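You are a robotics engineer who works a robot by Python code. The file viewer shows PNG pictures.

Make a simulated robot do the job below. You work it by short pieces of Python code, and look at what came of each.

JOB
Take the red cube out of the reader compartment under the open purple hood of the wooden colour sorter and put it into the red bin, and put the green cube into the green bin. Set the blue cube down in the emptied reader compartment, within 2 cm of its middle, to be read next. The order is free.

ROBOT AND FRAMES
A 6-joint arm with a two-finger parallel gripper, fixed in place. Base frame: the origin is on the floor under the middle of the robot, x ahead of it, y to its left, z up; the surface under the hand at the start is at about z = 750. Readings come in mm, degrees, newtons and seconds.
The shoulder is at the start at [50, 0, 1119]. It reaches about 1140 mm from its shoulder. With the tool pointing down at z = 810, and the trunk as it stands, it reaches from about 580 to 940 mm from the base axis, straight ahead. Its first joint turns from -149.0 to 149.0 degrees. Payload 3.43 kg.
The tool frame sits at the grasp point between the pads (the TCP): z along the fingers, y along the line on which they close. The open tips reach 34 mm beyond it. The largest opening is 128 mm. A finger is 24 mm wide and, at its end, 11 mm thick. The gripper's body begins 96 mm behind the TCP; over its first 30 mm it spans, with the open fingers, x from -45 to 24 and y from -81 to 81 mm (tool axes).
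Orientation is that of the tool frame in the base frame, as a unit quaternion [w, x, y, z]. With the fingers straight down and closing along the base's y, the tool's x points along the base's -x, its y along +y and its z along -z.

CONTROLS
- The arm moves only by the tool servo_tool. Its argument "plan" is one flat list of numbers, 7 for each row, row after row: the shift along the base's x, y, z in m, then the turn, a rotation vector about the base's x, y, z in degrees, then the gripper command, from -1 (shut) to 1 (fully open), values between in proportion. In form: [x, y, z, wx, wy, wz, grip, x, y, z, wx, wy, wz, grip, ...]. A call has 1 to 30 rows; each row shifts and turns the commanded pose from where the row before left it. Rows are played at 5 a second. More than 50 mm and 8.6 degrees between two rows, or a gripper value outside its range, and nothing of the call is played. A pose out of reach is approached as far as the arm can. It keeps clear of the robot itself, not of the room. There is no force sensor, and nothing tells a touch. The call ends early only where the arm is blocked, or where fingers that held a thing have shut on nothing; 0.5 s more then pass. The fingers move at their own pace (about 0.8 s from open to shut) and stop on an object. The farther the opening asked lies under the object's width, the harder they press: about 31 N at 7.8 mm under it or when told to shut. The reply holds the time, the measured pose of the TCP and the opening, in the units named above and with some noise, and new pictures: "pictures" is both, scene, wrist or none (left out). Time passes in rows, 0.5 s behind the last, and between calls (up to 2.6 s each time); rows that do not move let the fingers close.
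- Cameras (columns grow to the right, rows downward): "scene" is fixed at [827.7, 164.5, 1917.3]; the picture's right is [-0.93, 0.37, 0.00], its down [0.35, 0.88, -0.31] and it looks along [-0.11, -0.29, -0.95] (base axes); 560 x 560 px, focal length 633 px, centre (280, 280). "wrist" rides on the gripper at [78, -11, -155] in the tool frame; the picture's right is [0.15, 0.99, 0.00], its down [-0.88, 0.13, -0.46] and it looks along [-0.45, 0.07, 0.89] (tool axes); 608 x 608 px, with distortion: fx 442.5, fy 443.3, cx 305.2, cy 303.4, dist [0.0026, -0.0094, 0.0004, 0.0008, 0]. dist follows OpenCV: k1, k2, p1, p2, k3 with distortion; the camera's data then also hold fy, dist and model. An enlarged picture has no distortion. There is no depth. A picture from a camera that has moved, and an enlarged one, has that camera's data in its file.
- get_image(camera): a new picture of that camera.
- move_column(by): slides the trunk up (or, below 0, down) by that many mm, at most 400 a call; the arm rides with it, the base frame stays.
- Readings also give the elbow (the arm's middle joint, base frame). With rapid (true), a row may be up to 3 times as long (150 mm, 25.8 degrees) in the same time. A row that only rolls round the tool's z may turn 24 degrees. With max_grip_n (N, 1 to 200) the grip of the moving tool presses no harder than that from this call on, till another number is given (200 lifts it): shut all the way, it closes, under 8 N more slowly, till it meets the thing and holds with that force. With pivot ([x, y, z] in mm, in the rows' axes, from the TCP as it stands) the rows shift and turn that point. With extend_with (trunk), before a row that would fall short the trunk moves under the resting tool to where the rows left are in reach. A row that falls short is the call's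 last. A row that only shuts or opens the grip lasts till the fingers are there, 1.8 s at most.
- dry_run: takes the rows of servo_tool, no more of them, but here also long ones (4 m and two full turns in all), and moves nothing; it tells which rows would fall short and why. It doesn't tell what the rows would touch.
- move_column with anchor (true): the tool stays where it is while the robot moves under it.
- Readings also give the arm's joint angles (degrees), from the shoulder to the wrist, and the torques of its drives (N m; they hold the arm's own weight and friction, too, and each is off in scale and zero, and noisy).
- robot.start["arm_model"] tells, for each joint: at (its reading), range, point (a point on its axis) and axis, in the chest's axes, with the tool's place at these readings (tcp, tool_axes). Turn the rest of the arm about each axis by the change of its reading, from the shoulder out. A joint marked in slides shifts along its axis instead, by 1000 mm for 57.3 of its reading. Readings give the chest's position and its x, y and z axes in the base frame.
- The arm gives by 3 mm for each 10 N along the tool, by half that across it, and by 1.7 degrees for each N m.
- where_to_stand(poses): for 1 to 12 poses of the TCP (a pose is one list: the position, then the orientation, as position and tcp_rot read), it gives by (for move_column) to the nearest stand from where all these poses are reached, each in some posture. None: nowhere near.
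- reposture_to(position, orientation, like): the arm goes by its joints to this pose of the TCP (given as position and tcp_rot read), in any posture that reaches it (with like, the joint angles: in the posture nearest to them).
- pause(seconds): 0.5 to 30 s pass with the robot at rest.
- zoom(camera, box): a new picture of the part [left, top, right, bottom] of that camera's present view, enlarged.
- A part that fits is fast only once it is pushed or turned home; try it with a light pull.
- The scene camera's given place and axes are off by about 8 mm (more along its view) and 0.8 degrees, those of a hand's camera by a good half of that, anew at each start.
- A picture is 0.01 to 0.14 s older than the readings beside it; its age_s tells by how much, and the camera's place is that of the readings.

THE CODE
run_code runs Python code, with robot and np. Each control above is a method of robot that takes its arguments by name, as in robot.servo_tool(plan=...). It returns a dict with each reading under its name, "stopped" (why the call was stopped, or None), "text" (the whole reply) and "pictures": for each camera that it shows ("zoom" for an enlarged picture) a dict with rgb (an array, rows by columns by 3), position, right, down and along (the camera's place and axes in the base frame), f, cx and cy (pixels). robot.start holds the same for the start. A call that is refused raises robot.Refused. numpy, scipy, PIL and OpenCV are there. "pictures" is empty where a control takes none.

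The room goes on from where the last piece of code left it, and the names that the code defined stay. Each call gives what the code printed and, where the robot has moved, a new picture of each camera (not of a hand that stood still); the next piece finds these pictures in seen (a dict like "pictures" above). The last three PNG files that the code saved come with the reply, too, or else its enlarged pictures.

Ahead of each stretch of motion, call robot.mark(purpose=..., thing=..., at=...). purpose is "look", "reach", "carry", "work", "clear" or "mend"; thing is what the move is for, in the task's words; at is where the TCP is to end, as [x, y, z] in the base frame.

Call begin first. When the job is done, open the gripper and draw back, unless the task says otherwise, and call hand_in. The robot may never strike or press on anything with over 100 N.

Request:
begin()

```text
The code runs in /workdir/runs/start0.
t: 0.0
position: [644.1, 509.4, 1076.5]
tcp_rot: [0.0, 0.001, 1.0, 0.0]
opening: 128.0
joint angles: [-40.5, 104.6, 0.0, 16.6, 0.0, -104.6, 40.5]
joint torques: [2.12, 22.98, -0.4, 6.91, -0.05, 0.24, 0.01]
elbow: [572.3, 445.0, 1300.6]
trunk travel left (down, up): [-594.0, 116.0]
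chest position: [1.0, 0.6, 1118.3]
chest axes: [[1.0, -0.0002, 0.0001], [0.0002, 1.0, -0.0001], [-0.0001, 0.0001, 1.0]]
at 0 s; pictures: scene, wrist
```

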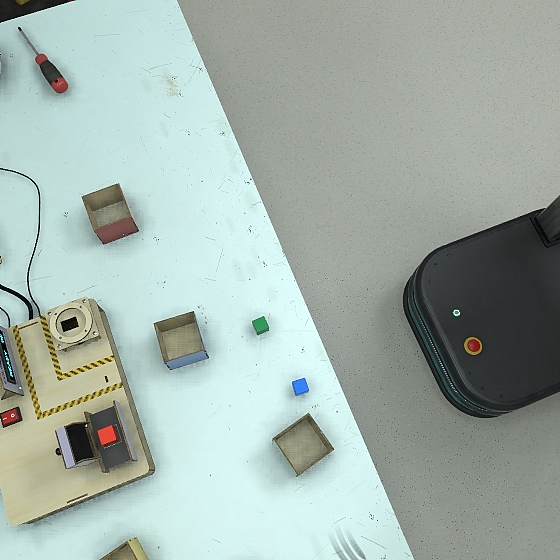

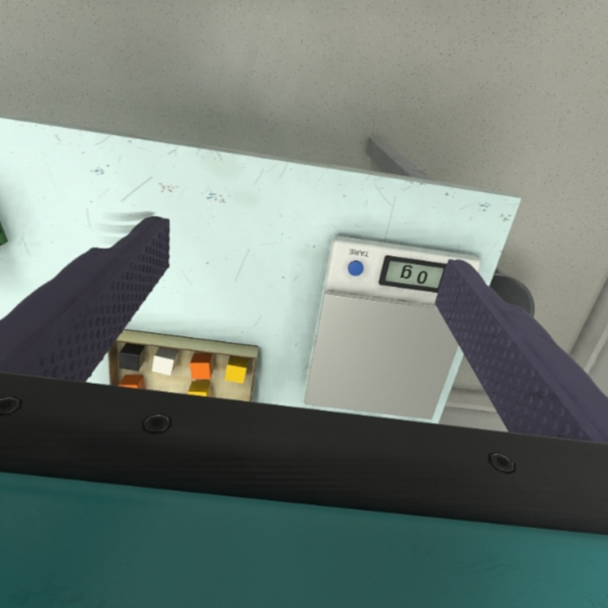

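```python
from PIL import Image
import json
print(robot.start.keys())
print(robot.start['arm_model'])
for k,v in robot.start['pictures'].items():
    print(k,{a:b for a,b in v.items() if a!='rgb'})
Z={}
for n,b in [('reader',[40,385,150,495]),('bins',[140,290,350,500]),('red',[60,165,160,265])]:
    r=robot.zoom(camera='scene',box=b)
    p=r['pictures']['zoom']; Z[n]=p
    print(n,p['rgb'].shape,{a:b for a,b in p.items() if a!='rgb'})
    Image.fromarray(p['rgb']).save(n+'.png')
```

```text
dict_keys(['stopped', 'text', 't', 'position', 'tcp_rot', 'opening', 'joint angles', 'joint torques', 'elbow', 'trunk travel left (down, up)', 'chest position', 'chest axes', 'pictures', 'arm_model'])
{'at': [-40.51, 104.62, 0.0, 16.58, 0.0, -104.62, 40.52], 'range': [[-147.0, 147.0], [38.0, 138.0], [0.0, 0.0], [0.0, 22.0], [-164.0, 164.0], [-115.0, 115.0], [-172.0, 172.0]], 'point': [[50.1, -0.1, -129.9], [50.1, -0.1, 0.1], [344.4, 251.4, 101.1], [571.9, 445.8, 179.1], [571.9, 445.8, 179.1], [645.5, 508.6, 204.4], [645.5, 508.6, 139.4]], 'axis': [[-0.0001, 0.0001, -1.0], [0.6496, -0.7603, -0.0001], [0.0, 0.0, 0.0], [0.7357, 0.6286, 0.2523], [0.7357, 0.6286, 0.2523], [0.6496, -0.7603, -0.0001], [-0.0001, 0.0, -1.0]], 'slides': [False, False, False, True, False, False, False], 'tcp': [645.5, 508.7, -41.6], 'tool_axes': [[-1.0, 0.0002, 0.0001], [0.0002, 1.0, 0.0], [-0.0001, 0.0, -1.0]]}
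scene {'position': array([ 827.7,  164.5, 1917.3]), 'right': array([-0.9293,  0.3693,  0.    ]), 'down': array([ 0.351 ,  0.8833, -0.3106]), 'along': array([-0.1147, -0.2887, -0.9505]), 'f': 632.7, 'cx': 280.0, 'cy': 280.0, 'age_s': 0.037}
wrist {'position': array([ 568.9,  496.6, 1233.2]), 'right': array([-0.1462,  0.9893,  0.0011]), 'down': array([0.8801, 0.1296, 0.4566]), 'along': array([ 0.4516,  0.0678, -0.8897]), 'f': 442.5, 'cx': 305.2, 'cy': 303.4, 'fy': 443.3, 'dist': array([ 0.0026, -0.0094,  0.0004,  0.0008,  0.    ]), 'model': 'radial', 'age_s': 0.046}
reader (560, 560, 3) {'position': array([ 827.7,  164.5, 1917.3]), 'right': array([-0.9293,  0.3693,  0.    ]), 'down': array([ 0.351 ,  0.8833, -0.3106]), 'along': array([-0.1147, -0.2887, -0.9505]), 'f': 3221.2, 'cx': 1221.8, 'cy': -534.5, 'age_s': 0.037}
bins (560, 560, 3) {'position': array([ 827.7,  164.5, 1917.3]), 'right': array([-0.9293,  0.3693,  0.    ]), 'down': array([ 0.351 ,  0.8833, -0.3106]), 'along': array([-0.1147, -0.2887, -0.9505]), 'f': 1687.3, 'cx': 373.3, 'cy': -26.7, 'age_s': 0.037}
red (560, 560, 3) {'position': array([ 827.7,  164.5, 1917.3]), 'right': array([-0.9293,  0.3693,  0.    ]), 'down': array([ 0.351 ,  0.8833, -0.3106]), 'along': array([-0.1147, -0.2887, -0.9505]), 'f': 3543.4, 'cx': 1232.0, 'cy': 644.0, 'age_s': 0.037}
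at 0 s; pictures: reader.png, bins.png, red.png
```

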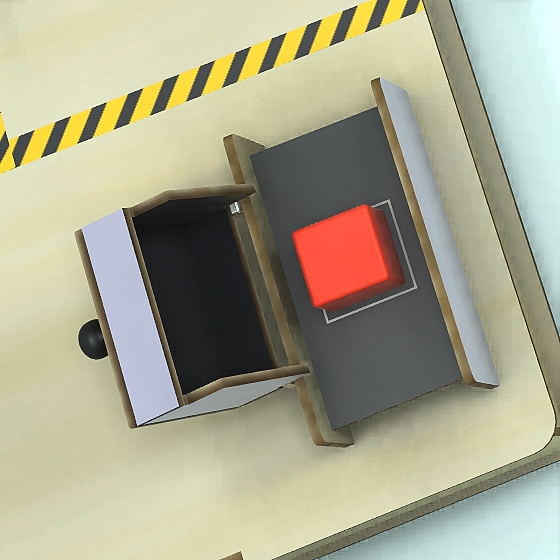

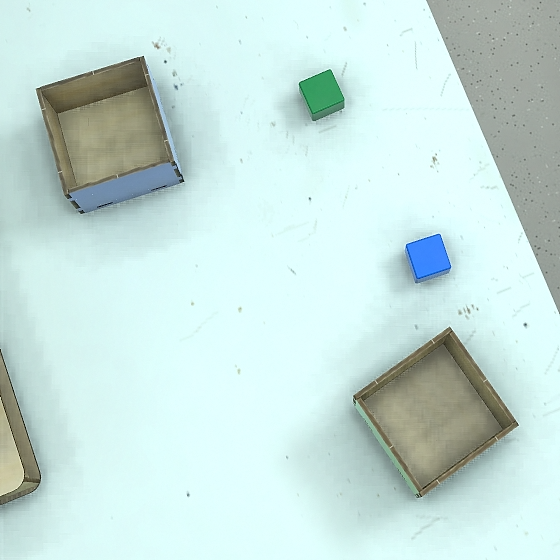

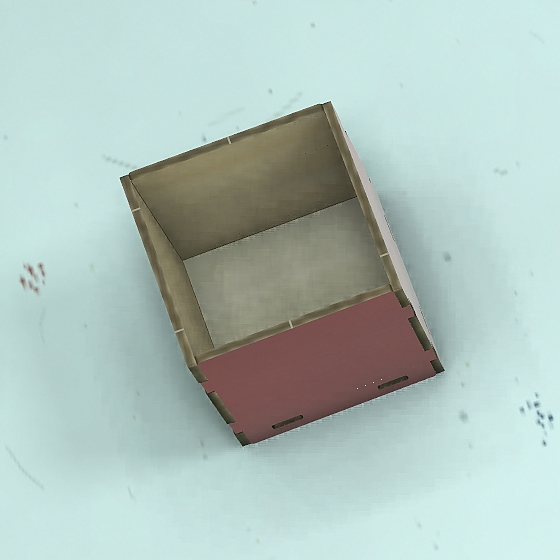

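```python
def ray(p,u,v):
    x=(u-p['cx'])/p['f']; y=(v-p['cy'])/p.get('fy',p['f'])
    if 'dist' in p:
        import cv2
        K=np.array([[p['f'],0,p['cx']],[0,p['fy'],p['cy']],[0,0,1]])
        x,y=cv2.undistortPoints(np.array([[[u,v]]],float),K,np.array(p['dist'],float))[0,0]
    return np.array(p['along'])+x*np.array(p['right'])+y*np.array(p['down'])
def onz(p,u,v,z):
    d=ray(p,u,v); o=np.array(p['position']); return o+d*(z-o[2])/d[2]
def proj(p,P):
    d=np.array(P,float)-p['position']; zz=d@p['along']
    return np.array([p['cx']+p['f']*(d@p['right'])/zz, p['cy']+p.get('fy',p['f'])*(d@p['down'])/zz])
np.set_printoptions(precision=1,suppress=True)
for n,b in [('cubes',[235,305,330,400]),('sorter',[0,280,270,550]),('gbin',[255,395,355,495])]:
    r=robot.zoom(camera='scene',box=b)
    p=r['pictures']['zoom']; Z[n]=p
    Image.fromarray(p['rgb']).resize((1120,1120),Image.LANCZOS).save(n+'.png')
```

```text
at 0 s; pictures: cubes.png, sorter.png, gbin.png
```

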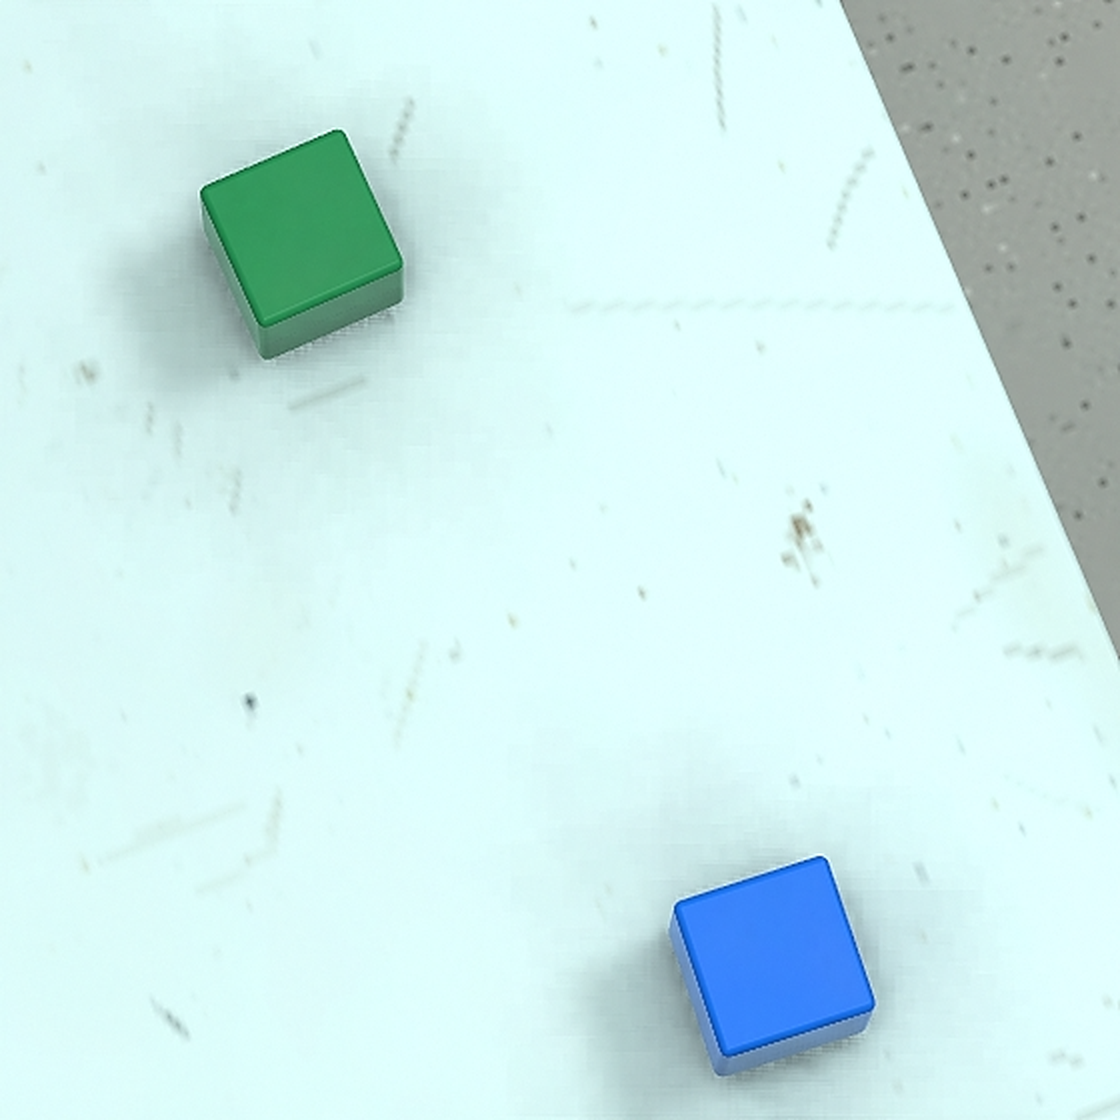

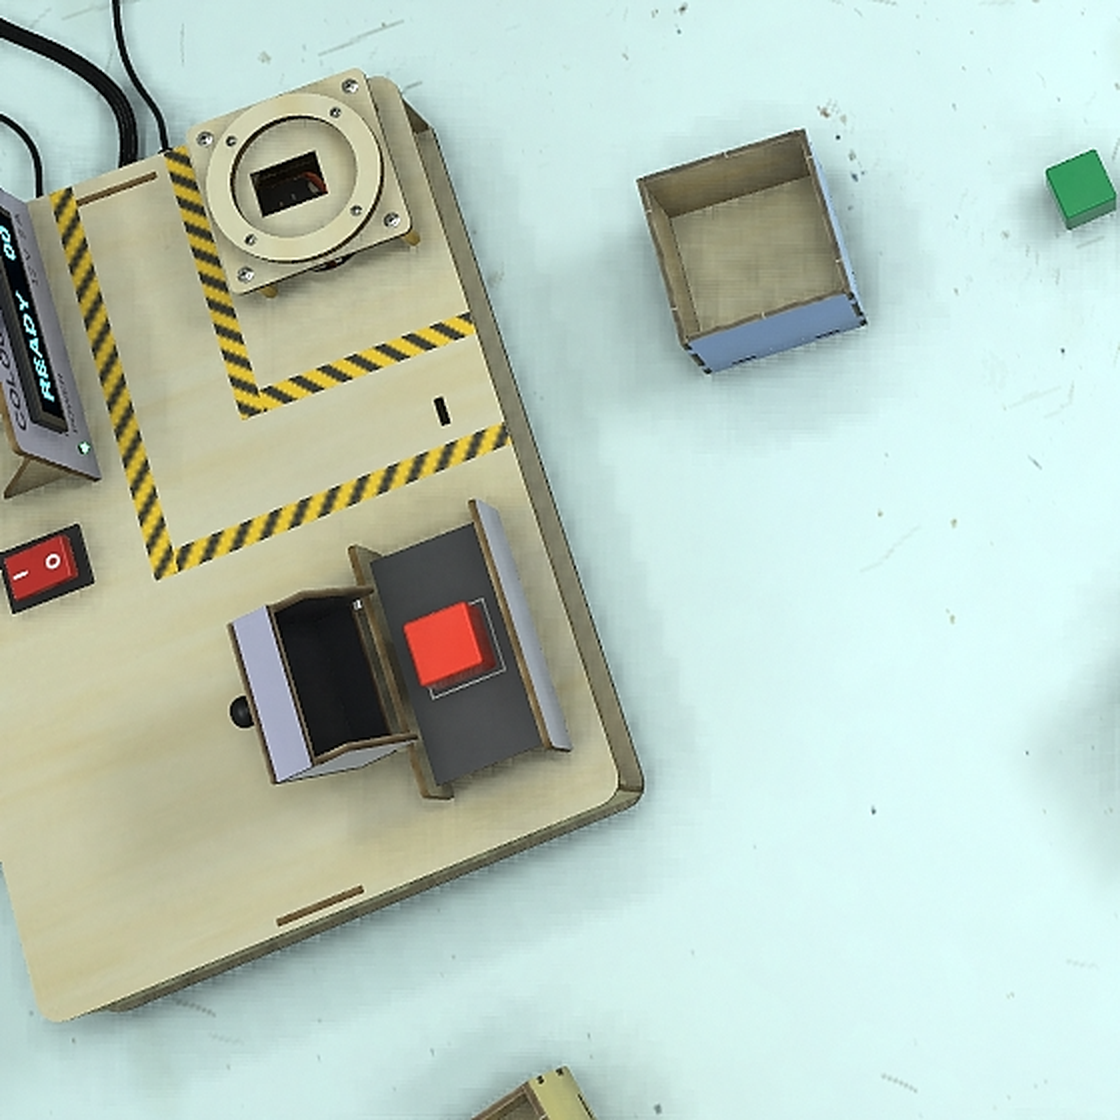

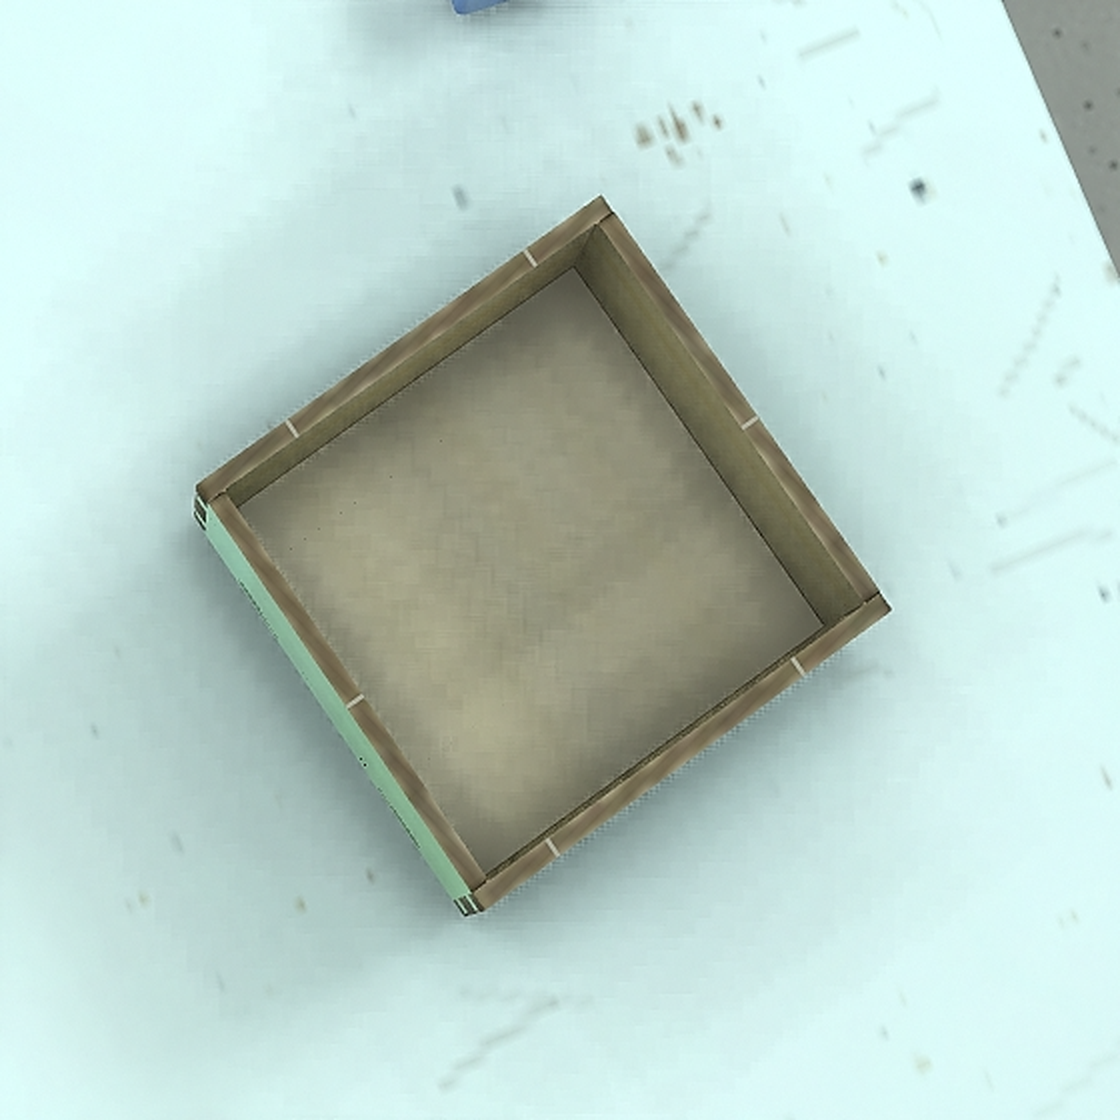

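```python
def height(p,top,bot,zb=750):
    B=onz(p,*bot,zb); d=ray(p,*top); o=p['position']
    t=((B-o)[:2]@d[:2])/(d[:2]@d[:2]); P=o+t*d
    return B,P
h=lambda u,v:(u/2,v/2)
p=Z['cubes']
G=np.array([onz(p,*h(*q),775) for q in [(199,190),(341,127),(404,266),(262,328)]])
B=np.array([onz(p,*h(*q),775) for q in [(672,903),(825,854),(876,1008),(723,1057)]])
def desc(n,Q):
    e=np.roll(Q,-1,0)-Q
    print(n,Q.mean(0),np.linalg.norm(e,axis=1),np.degrees(np.arctan2(e[:,1],e[:,0])))
desc('green',G);desc('blue',B)
print(height(p,h(262,328),h(266,361)))
p=Z['red']
print(height(p,(191,369),(244,446)),height(p,(402,290),(444,371)))
zr=810
desc('redbin',np.array([onz(p,*q,zr) for q in [(120,177),(331,101),(402,290),(191,369)]]))
p=Z['gbin']
desc('gbin',np.array([onz(p,*h(*q),zr) for q in [(195,487),(602,196),(891,608),(483,910)]]))
p=Z['sorter']
desc('bbin',np.array([onz(p,*h(*q),zr) for q in [(638,180),(804,129),(853,293),(686,345)]]))
print('base h',height(p,h(617,790),h(643,795)))
p=Z['reader']
for z in [790,800,810,820,830,840,850]:
    desc('red %d'%z,np.array([onz(p,*q,z) for q in [(291,232),(366,204),(390,279),(314,308)]]))
for z in [780,800,820]:
    desc('floor',np.array([onz(p,*q,z) for q in [(251,154),(377,107),(462,379),(335,429)]]))
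    print([onz(p,*q,z) for q in [(389,200),(416,287),(328,322)]])
```

```text
green [ 755.3 -115.4  775. ] [24.6 24.7 24.4 24.5] [-177.    92.4    2.5  -87.1]
blue [729.5  17.9 775. ] [24.7 24.7 24.5 24.6] [176.   86.   -4.1 -93.6]
(array([ 767. , -103.1,  750. ]), array([ 766.8, -103.1,  772.7]))
(array([ 983.8, -387.2,  750. ]), array([ 983. , -387.4,  819.5])) (array([ 909.5, -388.4,  750. ]), array([ 908.7, -388.5,  820.1]))
redbin [ 947.9 -431.6  810. ] [75.9 77.1 74.9 77.6] [-179.3   91.     1.1  -88.2]
gbin [765.1 114.8 810. ] [76.1 74.8 75.9 75.1] [-166.8  103.3   13.4  -76.5]
bbin [ 900.3 -138.7  810. ] [74.7 76.6 73.7 76.4] [176.2  86.6  -3.9 -92.7]
base h (array([1023.4,   59.3,  750. ]), array([1023.1,   58.7,  806.8]))
red 790 [1075.5  -25.6  790. ] [26.6 27.  26.8 27.1] [179.   90.6  -0.8 -89.9]
red 800 [1073.3  -23.9  800. ] [26.3 26.7 26.5 26.9] [179.   90.6  -0.8 -89.9]
red 810 [1071.1  -22.2  810. ] [26.1 26.5 26.3 26.6] [179.   90.6  -0.8 -89.9]
red 820 [1068.9  -20.5  820. ] [25.8 26.3 26.1 26.4] [179.   90.6  -0.8 -89.9]
red 830 [1066.7  -18.8  830. ] [25.6 26.  25.8 26.1] [179.   90.6  -0.8 -89.9]
red 840 [1064.5  -17.1  840. ] [25.4 25.8 25.6 25.9] [179.   90.6  -0.8 -89.9]
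red 850 [1062.3  -15.5  850. ] [25.1 25.5 25.4 25.7] [179.   90.6  -0.8 -89.9]
floor [1073.7  -22.1  780. ] [45.4 98.3 44.8 98.7] [179.1  90.   -0.4 -89.7]
[array([1056.6,  -39. ,  780. ]), array([1056.6,   -7.6,  780. ]), array([1088. ,   -7.6,  780. ])]
floor [1069.4  -18.8  800. ] [44.6 96.6 44.1 97. ] [179.1  90.   -0.4 -89.7]
[array([1052.6,  -35.4,  800. ]), array([1052.6,   -4.6,  800. ]), array([1083.5,   -4.5,  800. ])]
floor [1065.1  -15.6  820. ] [43.8 94.8 43.3 95.2] [179.1  90.   -0.4 -89.7]
[array([1048.6,  -31.9,  820. ]), array([1048.6,   -1.5,  820. ]), array([1078.9,   -1.5,  820. ])]
at 0 s; pictures: none, as the robot has not moved
```

```python
for n,c,b in [('fl','wrist',[0,190,210,400]),('fr','wrist',[398,240,608,450]),('reader2','scene',[50,392,143,485])]:
    r=robot.zoom(camera=c,box=b)
    p=r['pictures']['zoom']; Z[n]=p
    print({a:b for a,b in p.items() if a!='rgb'})
    Image.fromarray(p['rgb']).resize((p['rgb'].shape[1]*2,p['rgb'].shape[0]*2),Image.LANCZOS).save(n+'.png')
from scipy.spatial.transform import Rotation as Ro
def Rq(q): return Ro.from_quat([q[1],q[2],q[3],q[0]])
S=robot.start
R0=Rq(S['tcp_rot']);P0=np.array(S['position'])
for n,s in [('fl',-1),('fr',1)]:
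    for q in [(12,64*s,34),(-12,64*s,34),(12,75*s,34),(12,64*s,0),(-12,64*s,0)]:
        print(n,q,2*proj(Z[n],P0+R0.apply(q)))
```

```text
{'position': array([ 568.9,  496.6, 1233.2]), 'right': array([-0.1,  1. ,  0. ]), 'down': array([0.9, 0.1, 0.5]), 'along': array([ 0.5,  0.1, -0.9]), 'f': 1274.8, 'cx': 882.2, 'cy': 328.5, 'age_s': 0.046}
{'position': array([ 568.9,  496.6, 1233.2]), 'right': array([-0.1,  1. ,  0. ]), 'down': array([0.9, 0.1, 0.5]), 'along': array([ 0.5,  0.1, -0.9]), 'f': 1281.3, 'cx': -268.5, 'cy': 183.8, 'age_s': 0.046}
{'position': array([ 827.7,  164.5, 1917.3]), 'right': array([-0.9,  0.4,  0. ]), 'down': array([ 0.4,  0.9, -0.3]), 'along': array([-0.1, -0.3, -1. ]), 'f': 3810.1, 'cx': 1384.9, 'cy': -674.4, 'age_s': 0.037}
fl (12, -64, 34) [977.8 156.8]
fl (-12, -64, 34) [975.2 445.1]
fl (12, -75, 34) [831.7 135.8]
fl (12, -64, 0) [833.7 305.5]
fl (-12, -64, 0) [839.5 634.4]
fr (12, 64, 34) [300.9  98.3]
fr (-12, 64, 34) [216.1 364.4]
fr (12, 75, 34) [434.3 117.4]
fr (12, 64, 0) [447.8 280.9]
fr (-12, 64, 0) [340.3 580. ]
at 0 s; pictures: fl.png, fr.png, reader2.png
```

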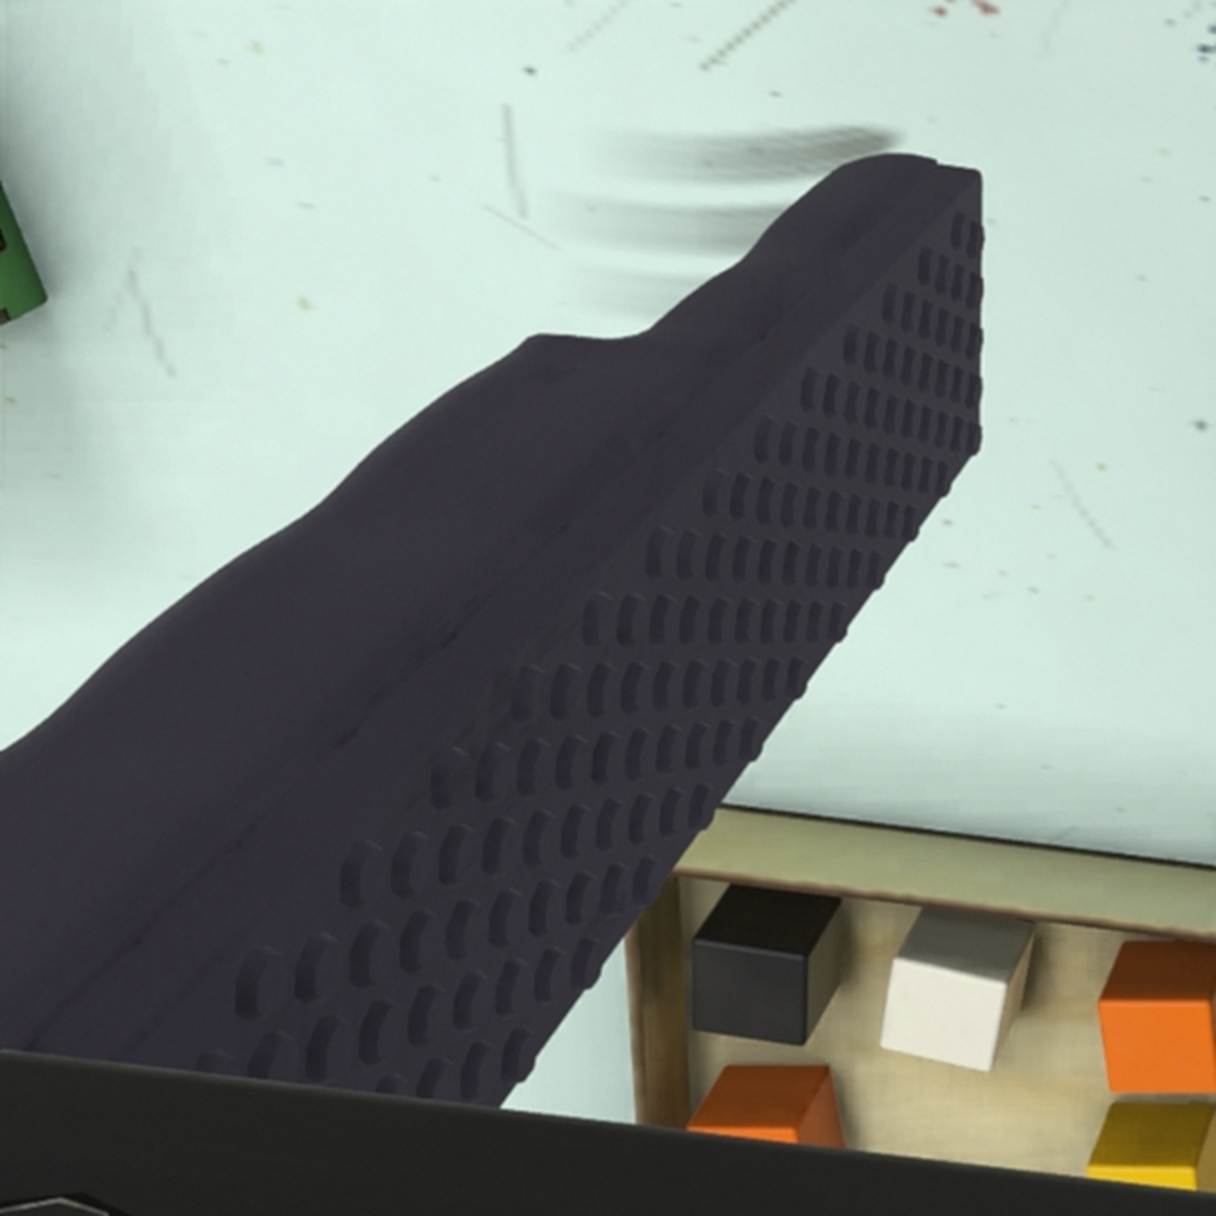

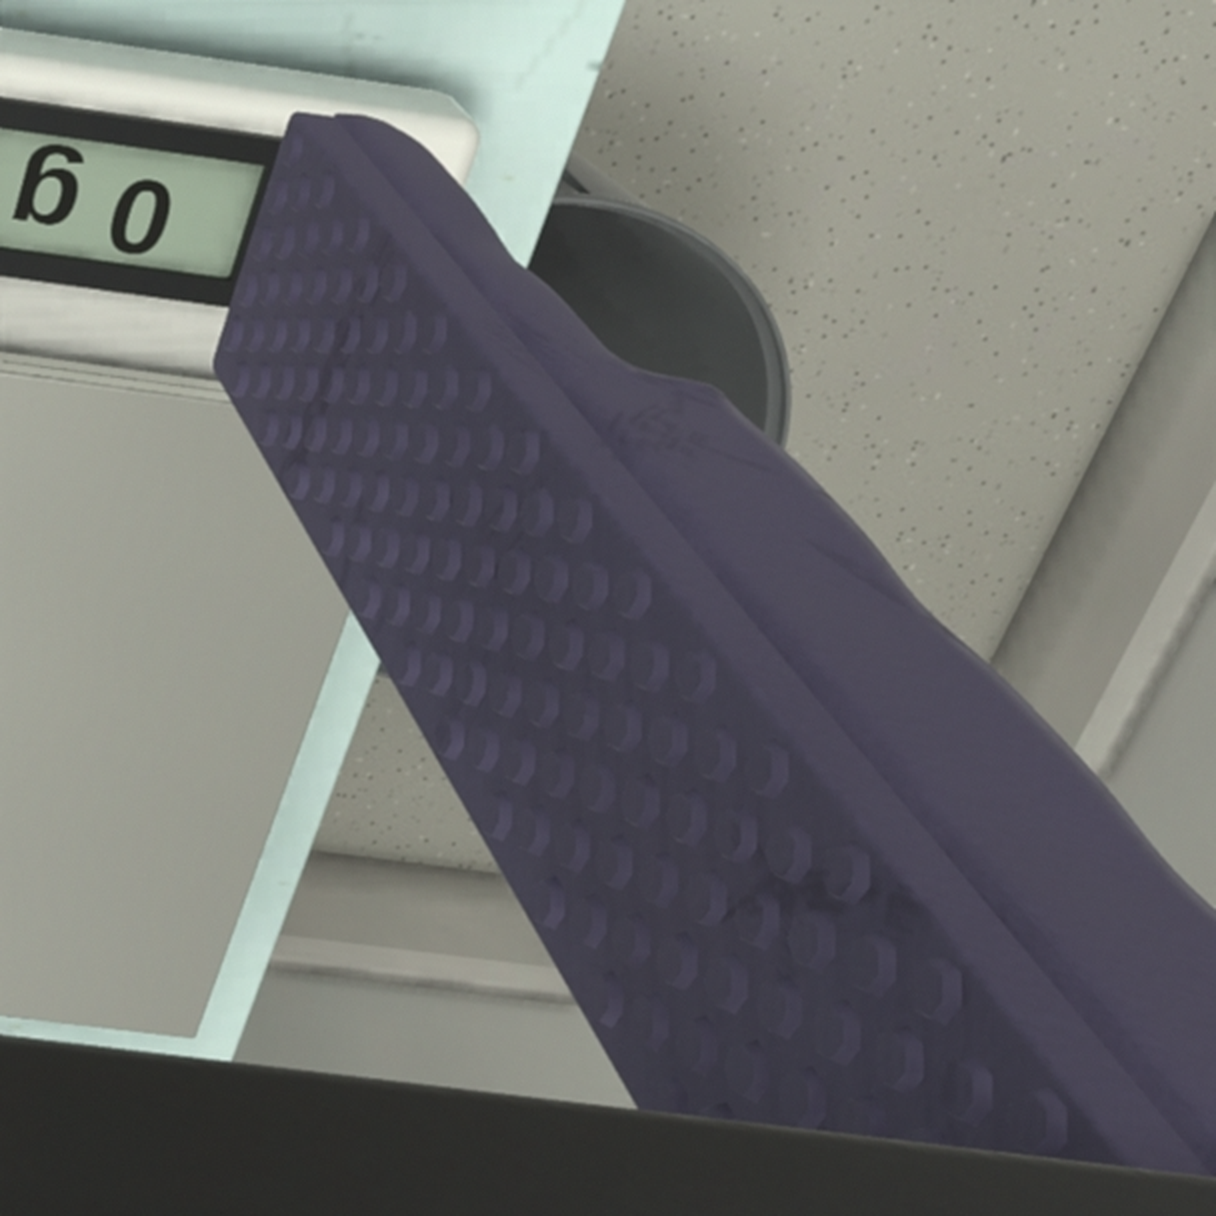

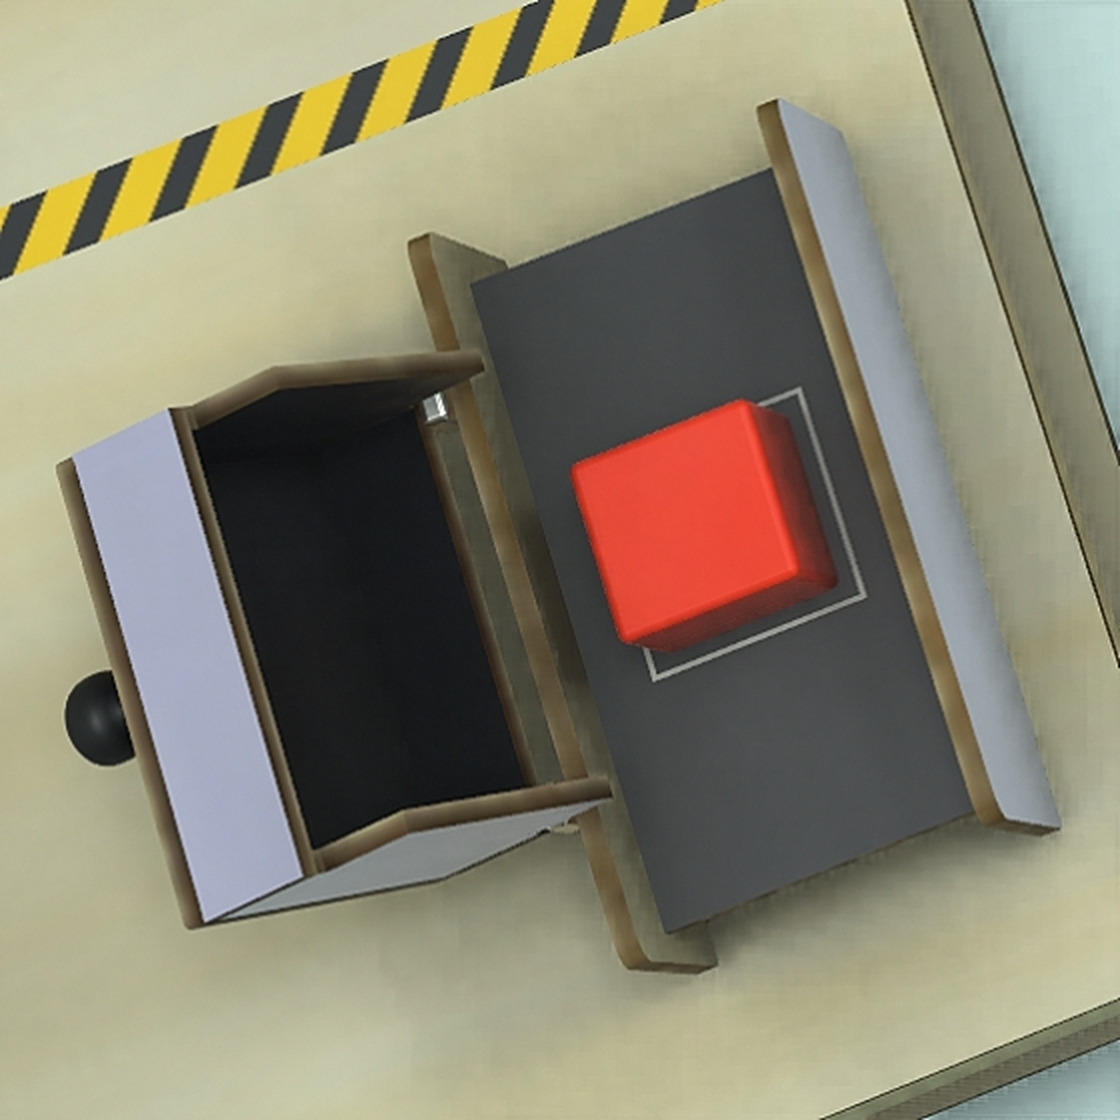

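```python
def ontool(p,u,v,x):
    o=R0.inv().apply(p['position']-P0); d=R0.inv().apply(ray(p,u,v)); return o+d*(x-o[0])/d[0]
for q in [(982,172),(845,166),(740,265),(650,330),(535,336),(400,425),(310,515),(150,625),(0,752)]:
    print(q,ontool(Z['fl'],*h(*q),11),ontool(Z['fl'],*h(*q),8))
for q in [(292,112),(430,155),(520,265),(630,365),(715,388),(920,605),(1216,910)]:
    print(q,ontool(Z['fr'],*h(*q),11),ontool(Z['fr'],*h(*q),8))
p=Z['reader2']
for zb in (800,810):
    print('front wall',height(p,h(1000,820),h(1060,828),zb), height(p,h(779,98),h(843,133),zb))
    print('back wall',height(p,h(640,962),h(717,966),zb))
    print('floor',height(p,h(668,934),h(706,935),zb))
for z in (860,880,900,920):
    print(z,[onz(p,*h(*q),z) for q in [(483,362),(275,375),(180,410),(60,465),(610,787),(408,818),(312,870),(190,928)]])
def Rt(tilt,az=0,roll=0):
    # lean the fingers by tilt towards the azimuth az
    return Ro.from_euler('z',az,degrees=True)*Ro.from_euler('y',-tilt,degrees=True)*Ro.from_euler('z',roll,degrees=True)*Ro.from_euler('y',180,degrees=True)
def quat(R):
    q=R.as_quat(); return [float(q[3]),float(q[0]),float(q[1]),float(q[2])]
for t in (15,20,22,25,28,30):
    R=Rt(t); 
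    a=np.array([1064,-15,830])-R.apply([0,0,30])
    R2=Rt(t,-26); b=np.array([955,-435,770])-R2.apply([0,0,30])
    print(t,R.apply([0,0,100]),robot.where_to_stand(poses=[list(map(float,a))+quat(R)])['text'],'|',robot.where_to_stand(poses=[list(map(float,b))+quat(R2)])['text'])
```

```text
(982, 172) [ 11.  -63.5  33.5] [  8.  -65.9  42.4]
(845, 166) [ 11.  -72.9  30.4] [  8.  -75.7  39.1]
(740, 265) [ 11.  -72.5   7.3] [  8.  -75.3  15. ]
(650, 330) [ 11.  -73.5  -5.8] [  8.  -76.3   1.3]
(535, 336) [ 11.  -79.1  -9.1] [  8.  -82.2  -2.2]
(400, 425) [ 11.  -80.2 -24. ] [  8.  -83.4 -17.8]
(310, 515) [ 11.  -79.2 -36. ] [  8.  -82.3 -30.4]
(150, 625) [ 11.  -80.1 -49.1] [  8.  -83.3 -44. ]
(0, 752) [ 11.  -79.8 -61.2] [  8.  -82.9 -56.7]
(292, 112) [11.  63.4 33.3] [ 8.  66.9 42.2]
(430, 155) [11.  72.8 27.8] [ 8.  76.8 36.4]
(520, 265) [11.  72.2  7.3] [ 8.  76.2 15. ]
(630, 365) [11.  74.  -7.7] [ 8.  78.  -0.7]
(715, 388) [11.  79.  -9.5] [ 8.  83.3 -2.6]
(920, 605) [ 11.   79.  -35.6] [  8.   83.3 -29.9]
(1216, 910) [ 11.   79.5 -61.9] [  8.   83.9 -57.5]
front wall (array([1036.4,   36.3,  800. ]), array([1036.6,   36.6,  837.9])) (array([1036.1,  -68. ,  800. ]), array([1035.9,  -68.1,  837.8]))
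back wall (array([1086.8,   36.3,  800. ]), array([1086.9,   36.6,  840.5]))
floor (array([1087. ,   31.8,  800. ]), array([1087.2,   32.1,  820.1]))
front wall (array([1034.5,   37.5,  810. ]), array([1034.7,   37.8,  847.6])) (array([1034.2,  -65.9,  810. ]), array([1034.1,  -66. ,  847.4]))
back wall (array([1084.4,   37.5,  810. ]), array([1084.6,   37.8,  850.1]))
floor (array([1084.7,   32.9,  810. ]), array([1084.8,   33.3,  829.9]))
860 [array([1079.5,  -44. ,  860. ]), array([1106.3,  -52.8,  860. ]), array([1119.5,  -53.1,  860. ]), array([1136.6,  -52. ,  860. ]), array([1079.5,   15.9,  860. ]), array([1105.7,    9.8,  860. ]), array([1119.5,   11.5,  860. ]), array([1136.6,   12.7,  860. ])]
880 [array([1074.7,  -40.1,  880. ]), array([1101. ,  -48.7,  880. ]), array([1114. ,  -48.9,  880. ]), array([1130.8,  -47.9,  880. ]), array([1074.7,   18.7,  880. ]), array([1100.4,   12.7,  880. ]), array([1113.9,   14.4,  880. ]), array([1130.7,   15.6,  880. ])]
900 [array([1070. ,  -36.1,  900. ]), array([1095.7,  -44.6,  900. ]), array([1108.5,  -44.8,  900. ]), array([1124.9,  -43.8,  900. ]), array([1069.9,   21.5,  900. ]), array([1095.2,   15.7,  900. ]), array([1108.4,   17.3,  900. ]), array([1124.9,   18.4,  900. ])]
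920 [array([1065.2,  -32.2,  920. ]), array([1090.5,  -40.5,  920. ]), array([1103. ,  -40.7,  920. ]), array([1119.1,  -39.7,  920. ]), array([1065.2,   24.4,  920. ]), array([1089.9,   18.6,  920. ]), array([1102.9,   20.2,  920. ]), array([1119. ,   21.3,  920. ])]
15 [ 25.9   0.  -96.6] by: None | by: None
20 [ 34.2   0.  -94. ] by: None | by: None
22 [ 37.5   0.  -92.7] by: None | by: None
25 [ 42.3   0.  -90.6] by: None | by: None
28 [ 46.9   0.  -88.3] by: None | by: None
30 [ 50.    0.  -86.6] by: None | by: None
at 0 s; pictures: scene, wrist
```

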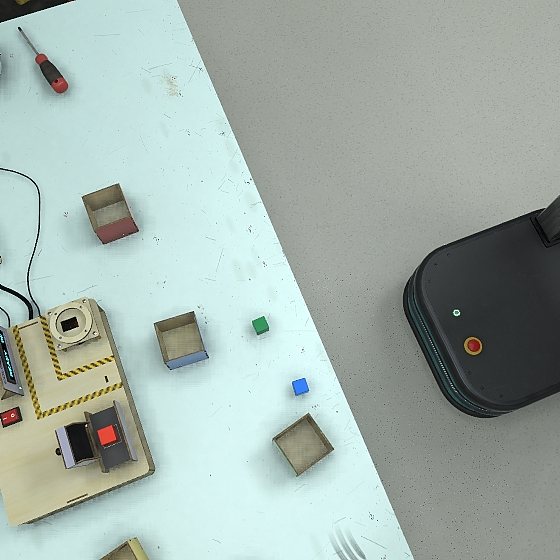

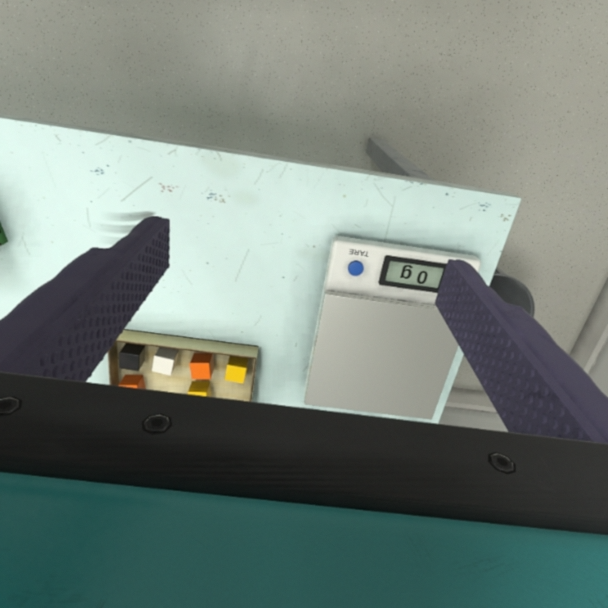

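```python
def dry(P,R,Pf=None,Rf=None):
    Pf=P0 if Pf is None else Pf; Rf=R0 if Rf is None else Rf
    row=list((np.array(P)-Pf)/1000)+list((R*Rf.inv()).as_rotvec(degrees=True))+[1]
    return robot.dry_run(plan=[float(x) for x in row])['text']
for t in (25,28,30,33,36,40,45):
    R=Rt(t); a=np.array([1062,-15,840])-R.apply([0,0,30])
    R2=Rt(t,-26); b=np.array([955,-435,775])-R2.apply([0,0,30])
    print(t,a,dry(a,R),robot.where_to_stand(poses=[list(map(float,a))+quat(R)])['text'])
    print('   bin',b,dry(b,R2),robot.where_to_stand(poses=[list(map(float,b))+quat(R2)])['text'])
```

```text
25 [1049.3  -15.   867.2] every row is in reach by: None
   bin [ 943.6 -429.4  802.2] every row is in reach by: None
28 [1047.9  -15.   866.5] every row is in reach by: None
   bin [ 942.3 -428.8  801.5] every row is in reach by: None
30 [1047.  -15.  866.] every row is in reach by: None
   bin [ 941.5 -428.4  801. ] every row is in reach by: None
33 [1045.7  -15.   865.2] every row is in reach by: None
   bin [ 940.3 -427.8  800.2] every row is in reach by: None
36 [1044.4  -15.   864.3] every row is in reach by: -100.0
   bin [ 939.2 -427.3  799.3] every row is in reach by: -100.0
40 [1042.7  -15.   863. ] every row is in reach by: 0.0
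   bin [ 937.7 -426.5  798. ] every row is in reach by: -100.0
45 [1040.8  -15.   861.2] every row is in reach by: 0.0
   bin [ 935.9 -425.7  796.2] every row is in reach by: -100.0
at 0 s; pictures: scene, wrist
```

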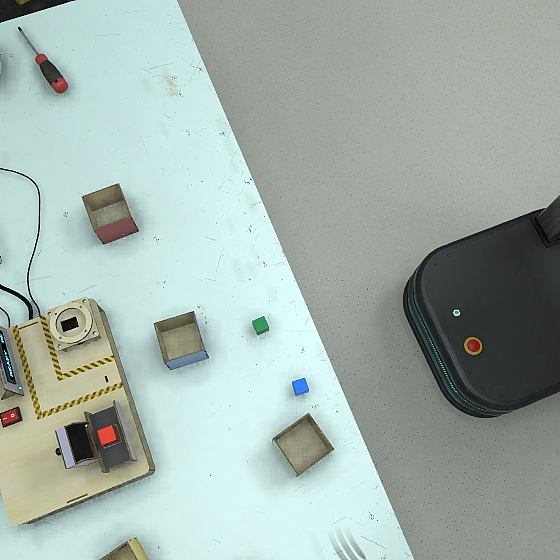

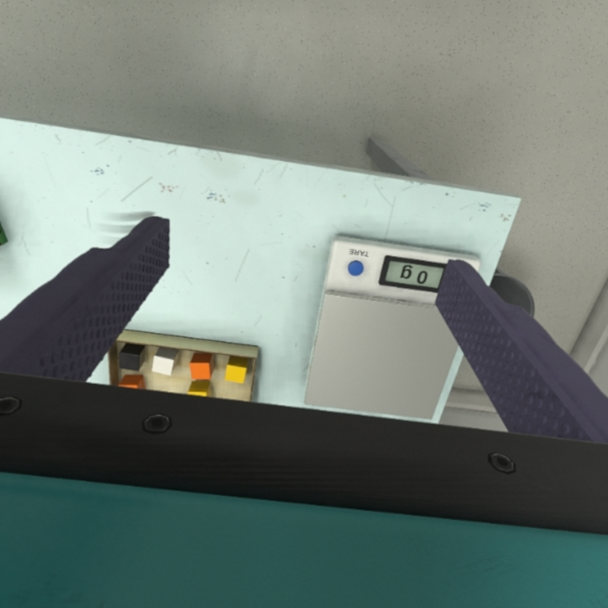

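```python
from scipy.spatial.transform import Slerp
W0=S['pictures']['wrist']
CAMT=np.array([78,-11,-155.]); CAMR=R0.inv().apply(np.array([W0['right'],W0['down'],W0['along']]))
def wcam(P,R):
    A=R.apply(CAMR); return dict(position=np.array(P)+R.apply(CAMT),right=A[0],down=A[1],along=A[2],f=442.5,fy=443.3,cx=305.2,cy=303.4)
g=lambda mm: mm/64-1
cmd={'P':np.array([645.5,508.8,1077.2]),'R':Rt(0),'g':1.0}
def path(wps,vmax=42,wmax=6.5,acc=14,rad=40,vend=None):
    """wps: list of (P,R,grip). Rounded corners, eased speed. Returns list of (P,R,g)."""
    Ps=[cmd['P']]+[np.array(w[0],float) for w in wps]; Rs=[cmd['R']]+[w[1] for w in wps]; gs=[cmd['g']]+[w[2] for w in wps]
    L=[max(np.linalg.norm(Ps[i+1]-Ps[i]),np.degrees((Rs[i+1]*Rs[i].inv()).magnitude())*vmax/wmax,1e-3) for i in range(len(wps))]
    s=np.r_[0,np.cumsum(L)]; Ps=np.array(Ps); sl=Slerp(s,Ro.concatenate(Rs))
    lin=lambda u: np.array([np.interp(u,s,Ps[:,k]) for k in range(3)])
    def pos(u):
        for i in range(1,len(s)-1):
            rr=rad[i-1] if hasattr(rad,'__len__') else rad
            r=min(rr,L[i-1]*(.95 if i==1 else .5),L[i]*(.95 if i==len(s)-2 else .5))
            if r>0 and abs(u-s[i])<r:
                t=(u-s[i]+r)/(2*r); return (1-t)**2*lin(s[i]-r)+2*t*(1-t)*Ps[i]+t*t*lin(s[i]+r)
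        return lin(u)
    n=1; de=vend or acc
    while True:
        k=np.arange(n); v=np.minimum(np.minimum(acc*(k+1),de*(n-k)),vmax)
        if v.sum()>=s[-1]: break
        n+=1
    us=np.minimum(np.cumsum(v)*s[-1]/v.sum(),s[-1])
    return [(pos(u),sl(u),float(np.interp(u,s,gs))) for u in us]
def rows(pts):
    out=[];P,R=cmd['P'],cmd['R']
    for p,r,gg in pts:
        out+=list((p-P)/1000)+list((r*R.inv()).as_rotvec(degrees=True))+[gg];P,R=p,r
    return [float(x) for x in out]
LOG=[]
def go(pts,pictures='both',**kw):
    r=robot.servo_tool(plan=rows(pts),pictures=pictures,**kw)
    cmd['P'],cmd['R'],cmd['g']=pts[-1]
    LOG.append(r); print(r['text']); 
    print('err',np.array(r['position'])-cmd['P'],(Rq(r['tcp_rot'])*cmd['R'].inv()).as_rotvec(degrees=True),'stopped',r['stopped'])
    return r
RG=Rt(26)
cred=np.array([1061,-14,842.])
pre=cred-RG.apply([0,0,30+85]); print(pre)
for fr in (.4,.5,.55,.6,.7):
    P=cmd['P']+(pre-cmd['P'])*fr; c=wcam(P,Rt(26*min(1,fr/.7)))
    print(fr,P,[proj(c,q) for q in (cred,(730,18,775),(765,115,820),(900,-139,820))])
c=wcam(P0,R0); print([proj(c,P0+R0.apply(q)) for q in [(12,-25,34),(12,-36,34),(12,-43,-8),(12,-43,-60)]])
```

```text
[1010.6  -14.   945.4]
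0.4 [ 791.5  299.7 1024.5] [array([-19.7, 335.7]), array([-81.3, -65.7]), array([47.6, 32.4]), array([-227.2,  164.7])]
0.5 [ 828.   247.4 1011.3] [array([ 19.2, 308.1]), array([ -48.9, -162.9]), array([106.2, -42.3]), array([-206.5,  118.9])]
0.55 [ 846.3  221.3 1004.7] [array([ 39.7, 294.7]), array([ -29.8, -224.1]), array([142.5, -87.6]), array([-196.4,   94. ])]
0.6 [864.6 195.1 998.1] [array([ 61. , 281.4]), array([  -7.4, -298.1]), array([ 185.6, -140.7]), array([-186.3,   67.2])]
0.7 [901.1 142.8 984.9] [array([107.4, 255.6]), array([  54.7, -509.9]), array([ 306.2, -284.3]), array([-165.3,    6.1])]
[array([251.7, 235.7]), array([226.9, 232.2]), array([189. , 266.3]), array([141.3, 344.9])]
at 0 s; pictures: none, as the robot has not moved
```

```python
robot.mark(purpose='reach',thing='red cube',at=[float(x) for x in cred-RG.apply([0,0,30])])
A=cmd['P']+(pre-cmd['P'])*0.7
rA=go(path([(A,RG,g(54))]))
r=robot.zoom(camera='wrist',box=[0,140,230,370]); Z['A']=r['pictures']['zoom']; print(r['text']); print(Z['A']['position'],rA['pictures']['wrist']['position'])
def save(n,k=2):
    im=Image.fromarray(Z[n]['rgb']); im.resize((im.width*k,im.height*k),Image.LANCZOS).save(n+'.png')
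save('A')
```

```text
t: 3.5
position: [900.9, 143.6, 984.6]
tcp_rot: [0.225, -0.002, 0.974, 0.003]
opening: 52.8
joint angles: [-10.9, 96.6, 0.0, 13.8, -4.7, -71.0, 11.3]
joint torques: [2.11, 23.2, -0.62, 2.89, -0.06, 0.84, -0.06]
elbow: [696.4, 124.3, 1193.7]
joints allow a turn about the tool's z of: [160.0, -180.0]
trunk travel left (down, up): [-594.0, 116.0]
chest position: [1.0, 0.5, 1118.3]
chest axes: [[1.0, -0.0002, 0.0001], [0.0002, 1.0, 0.0], [-0.0001, 0.0, 1.0]]
err [-0.2  0.8 -0.3] [ 0.3 -0.   0.3] stopped None
2.63 times; it has an f, cx and cy of its own
[ 763.   130.4 1092.6] [ 763.   130.4 1092.6]
at 4 s; pictures: scene, wrist, A.png
```

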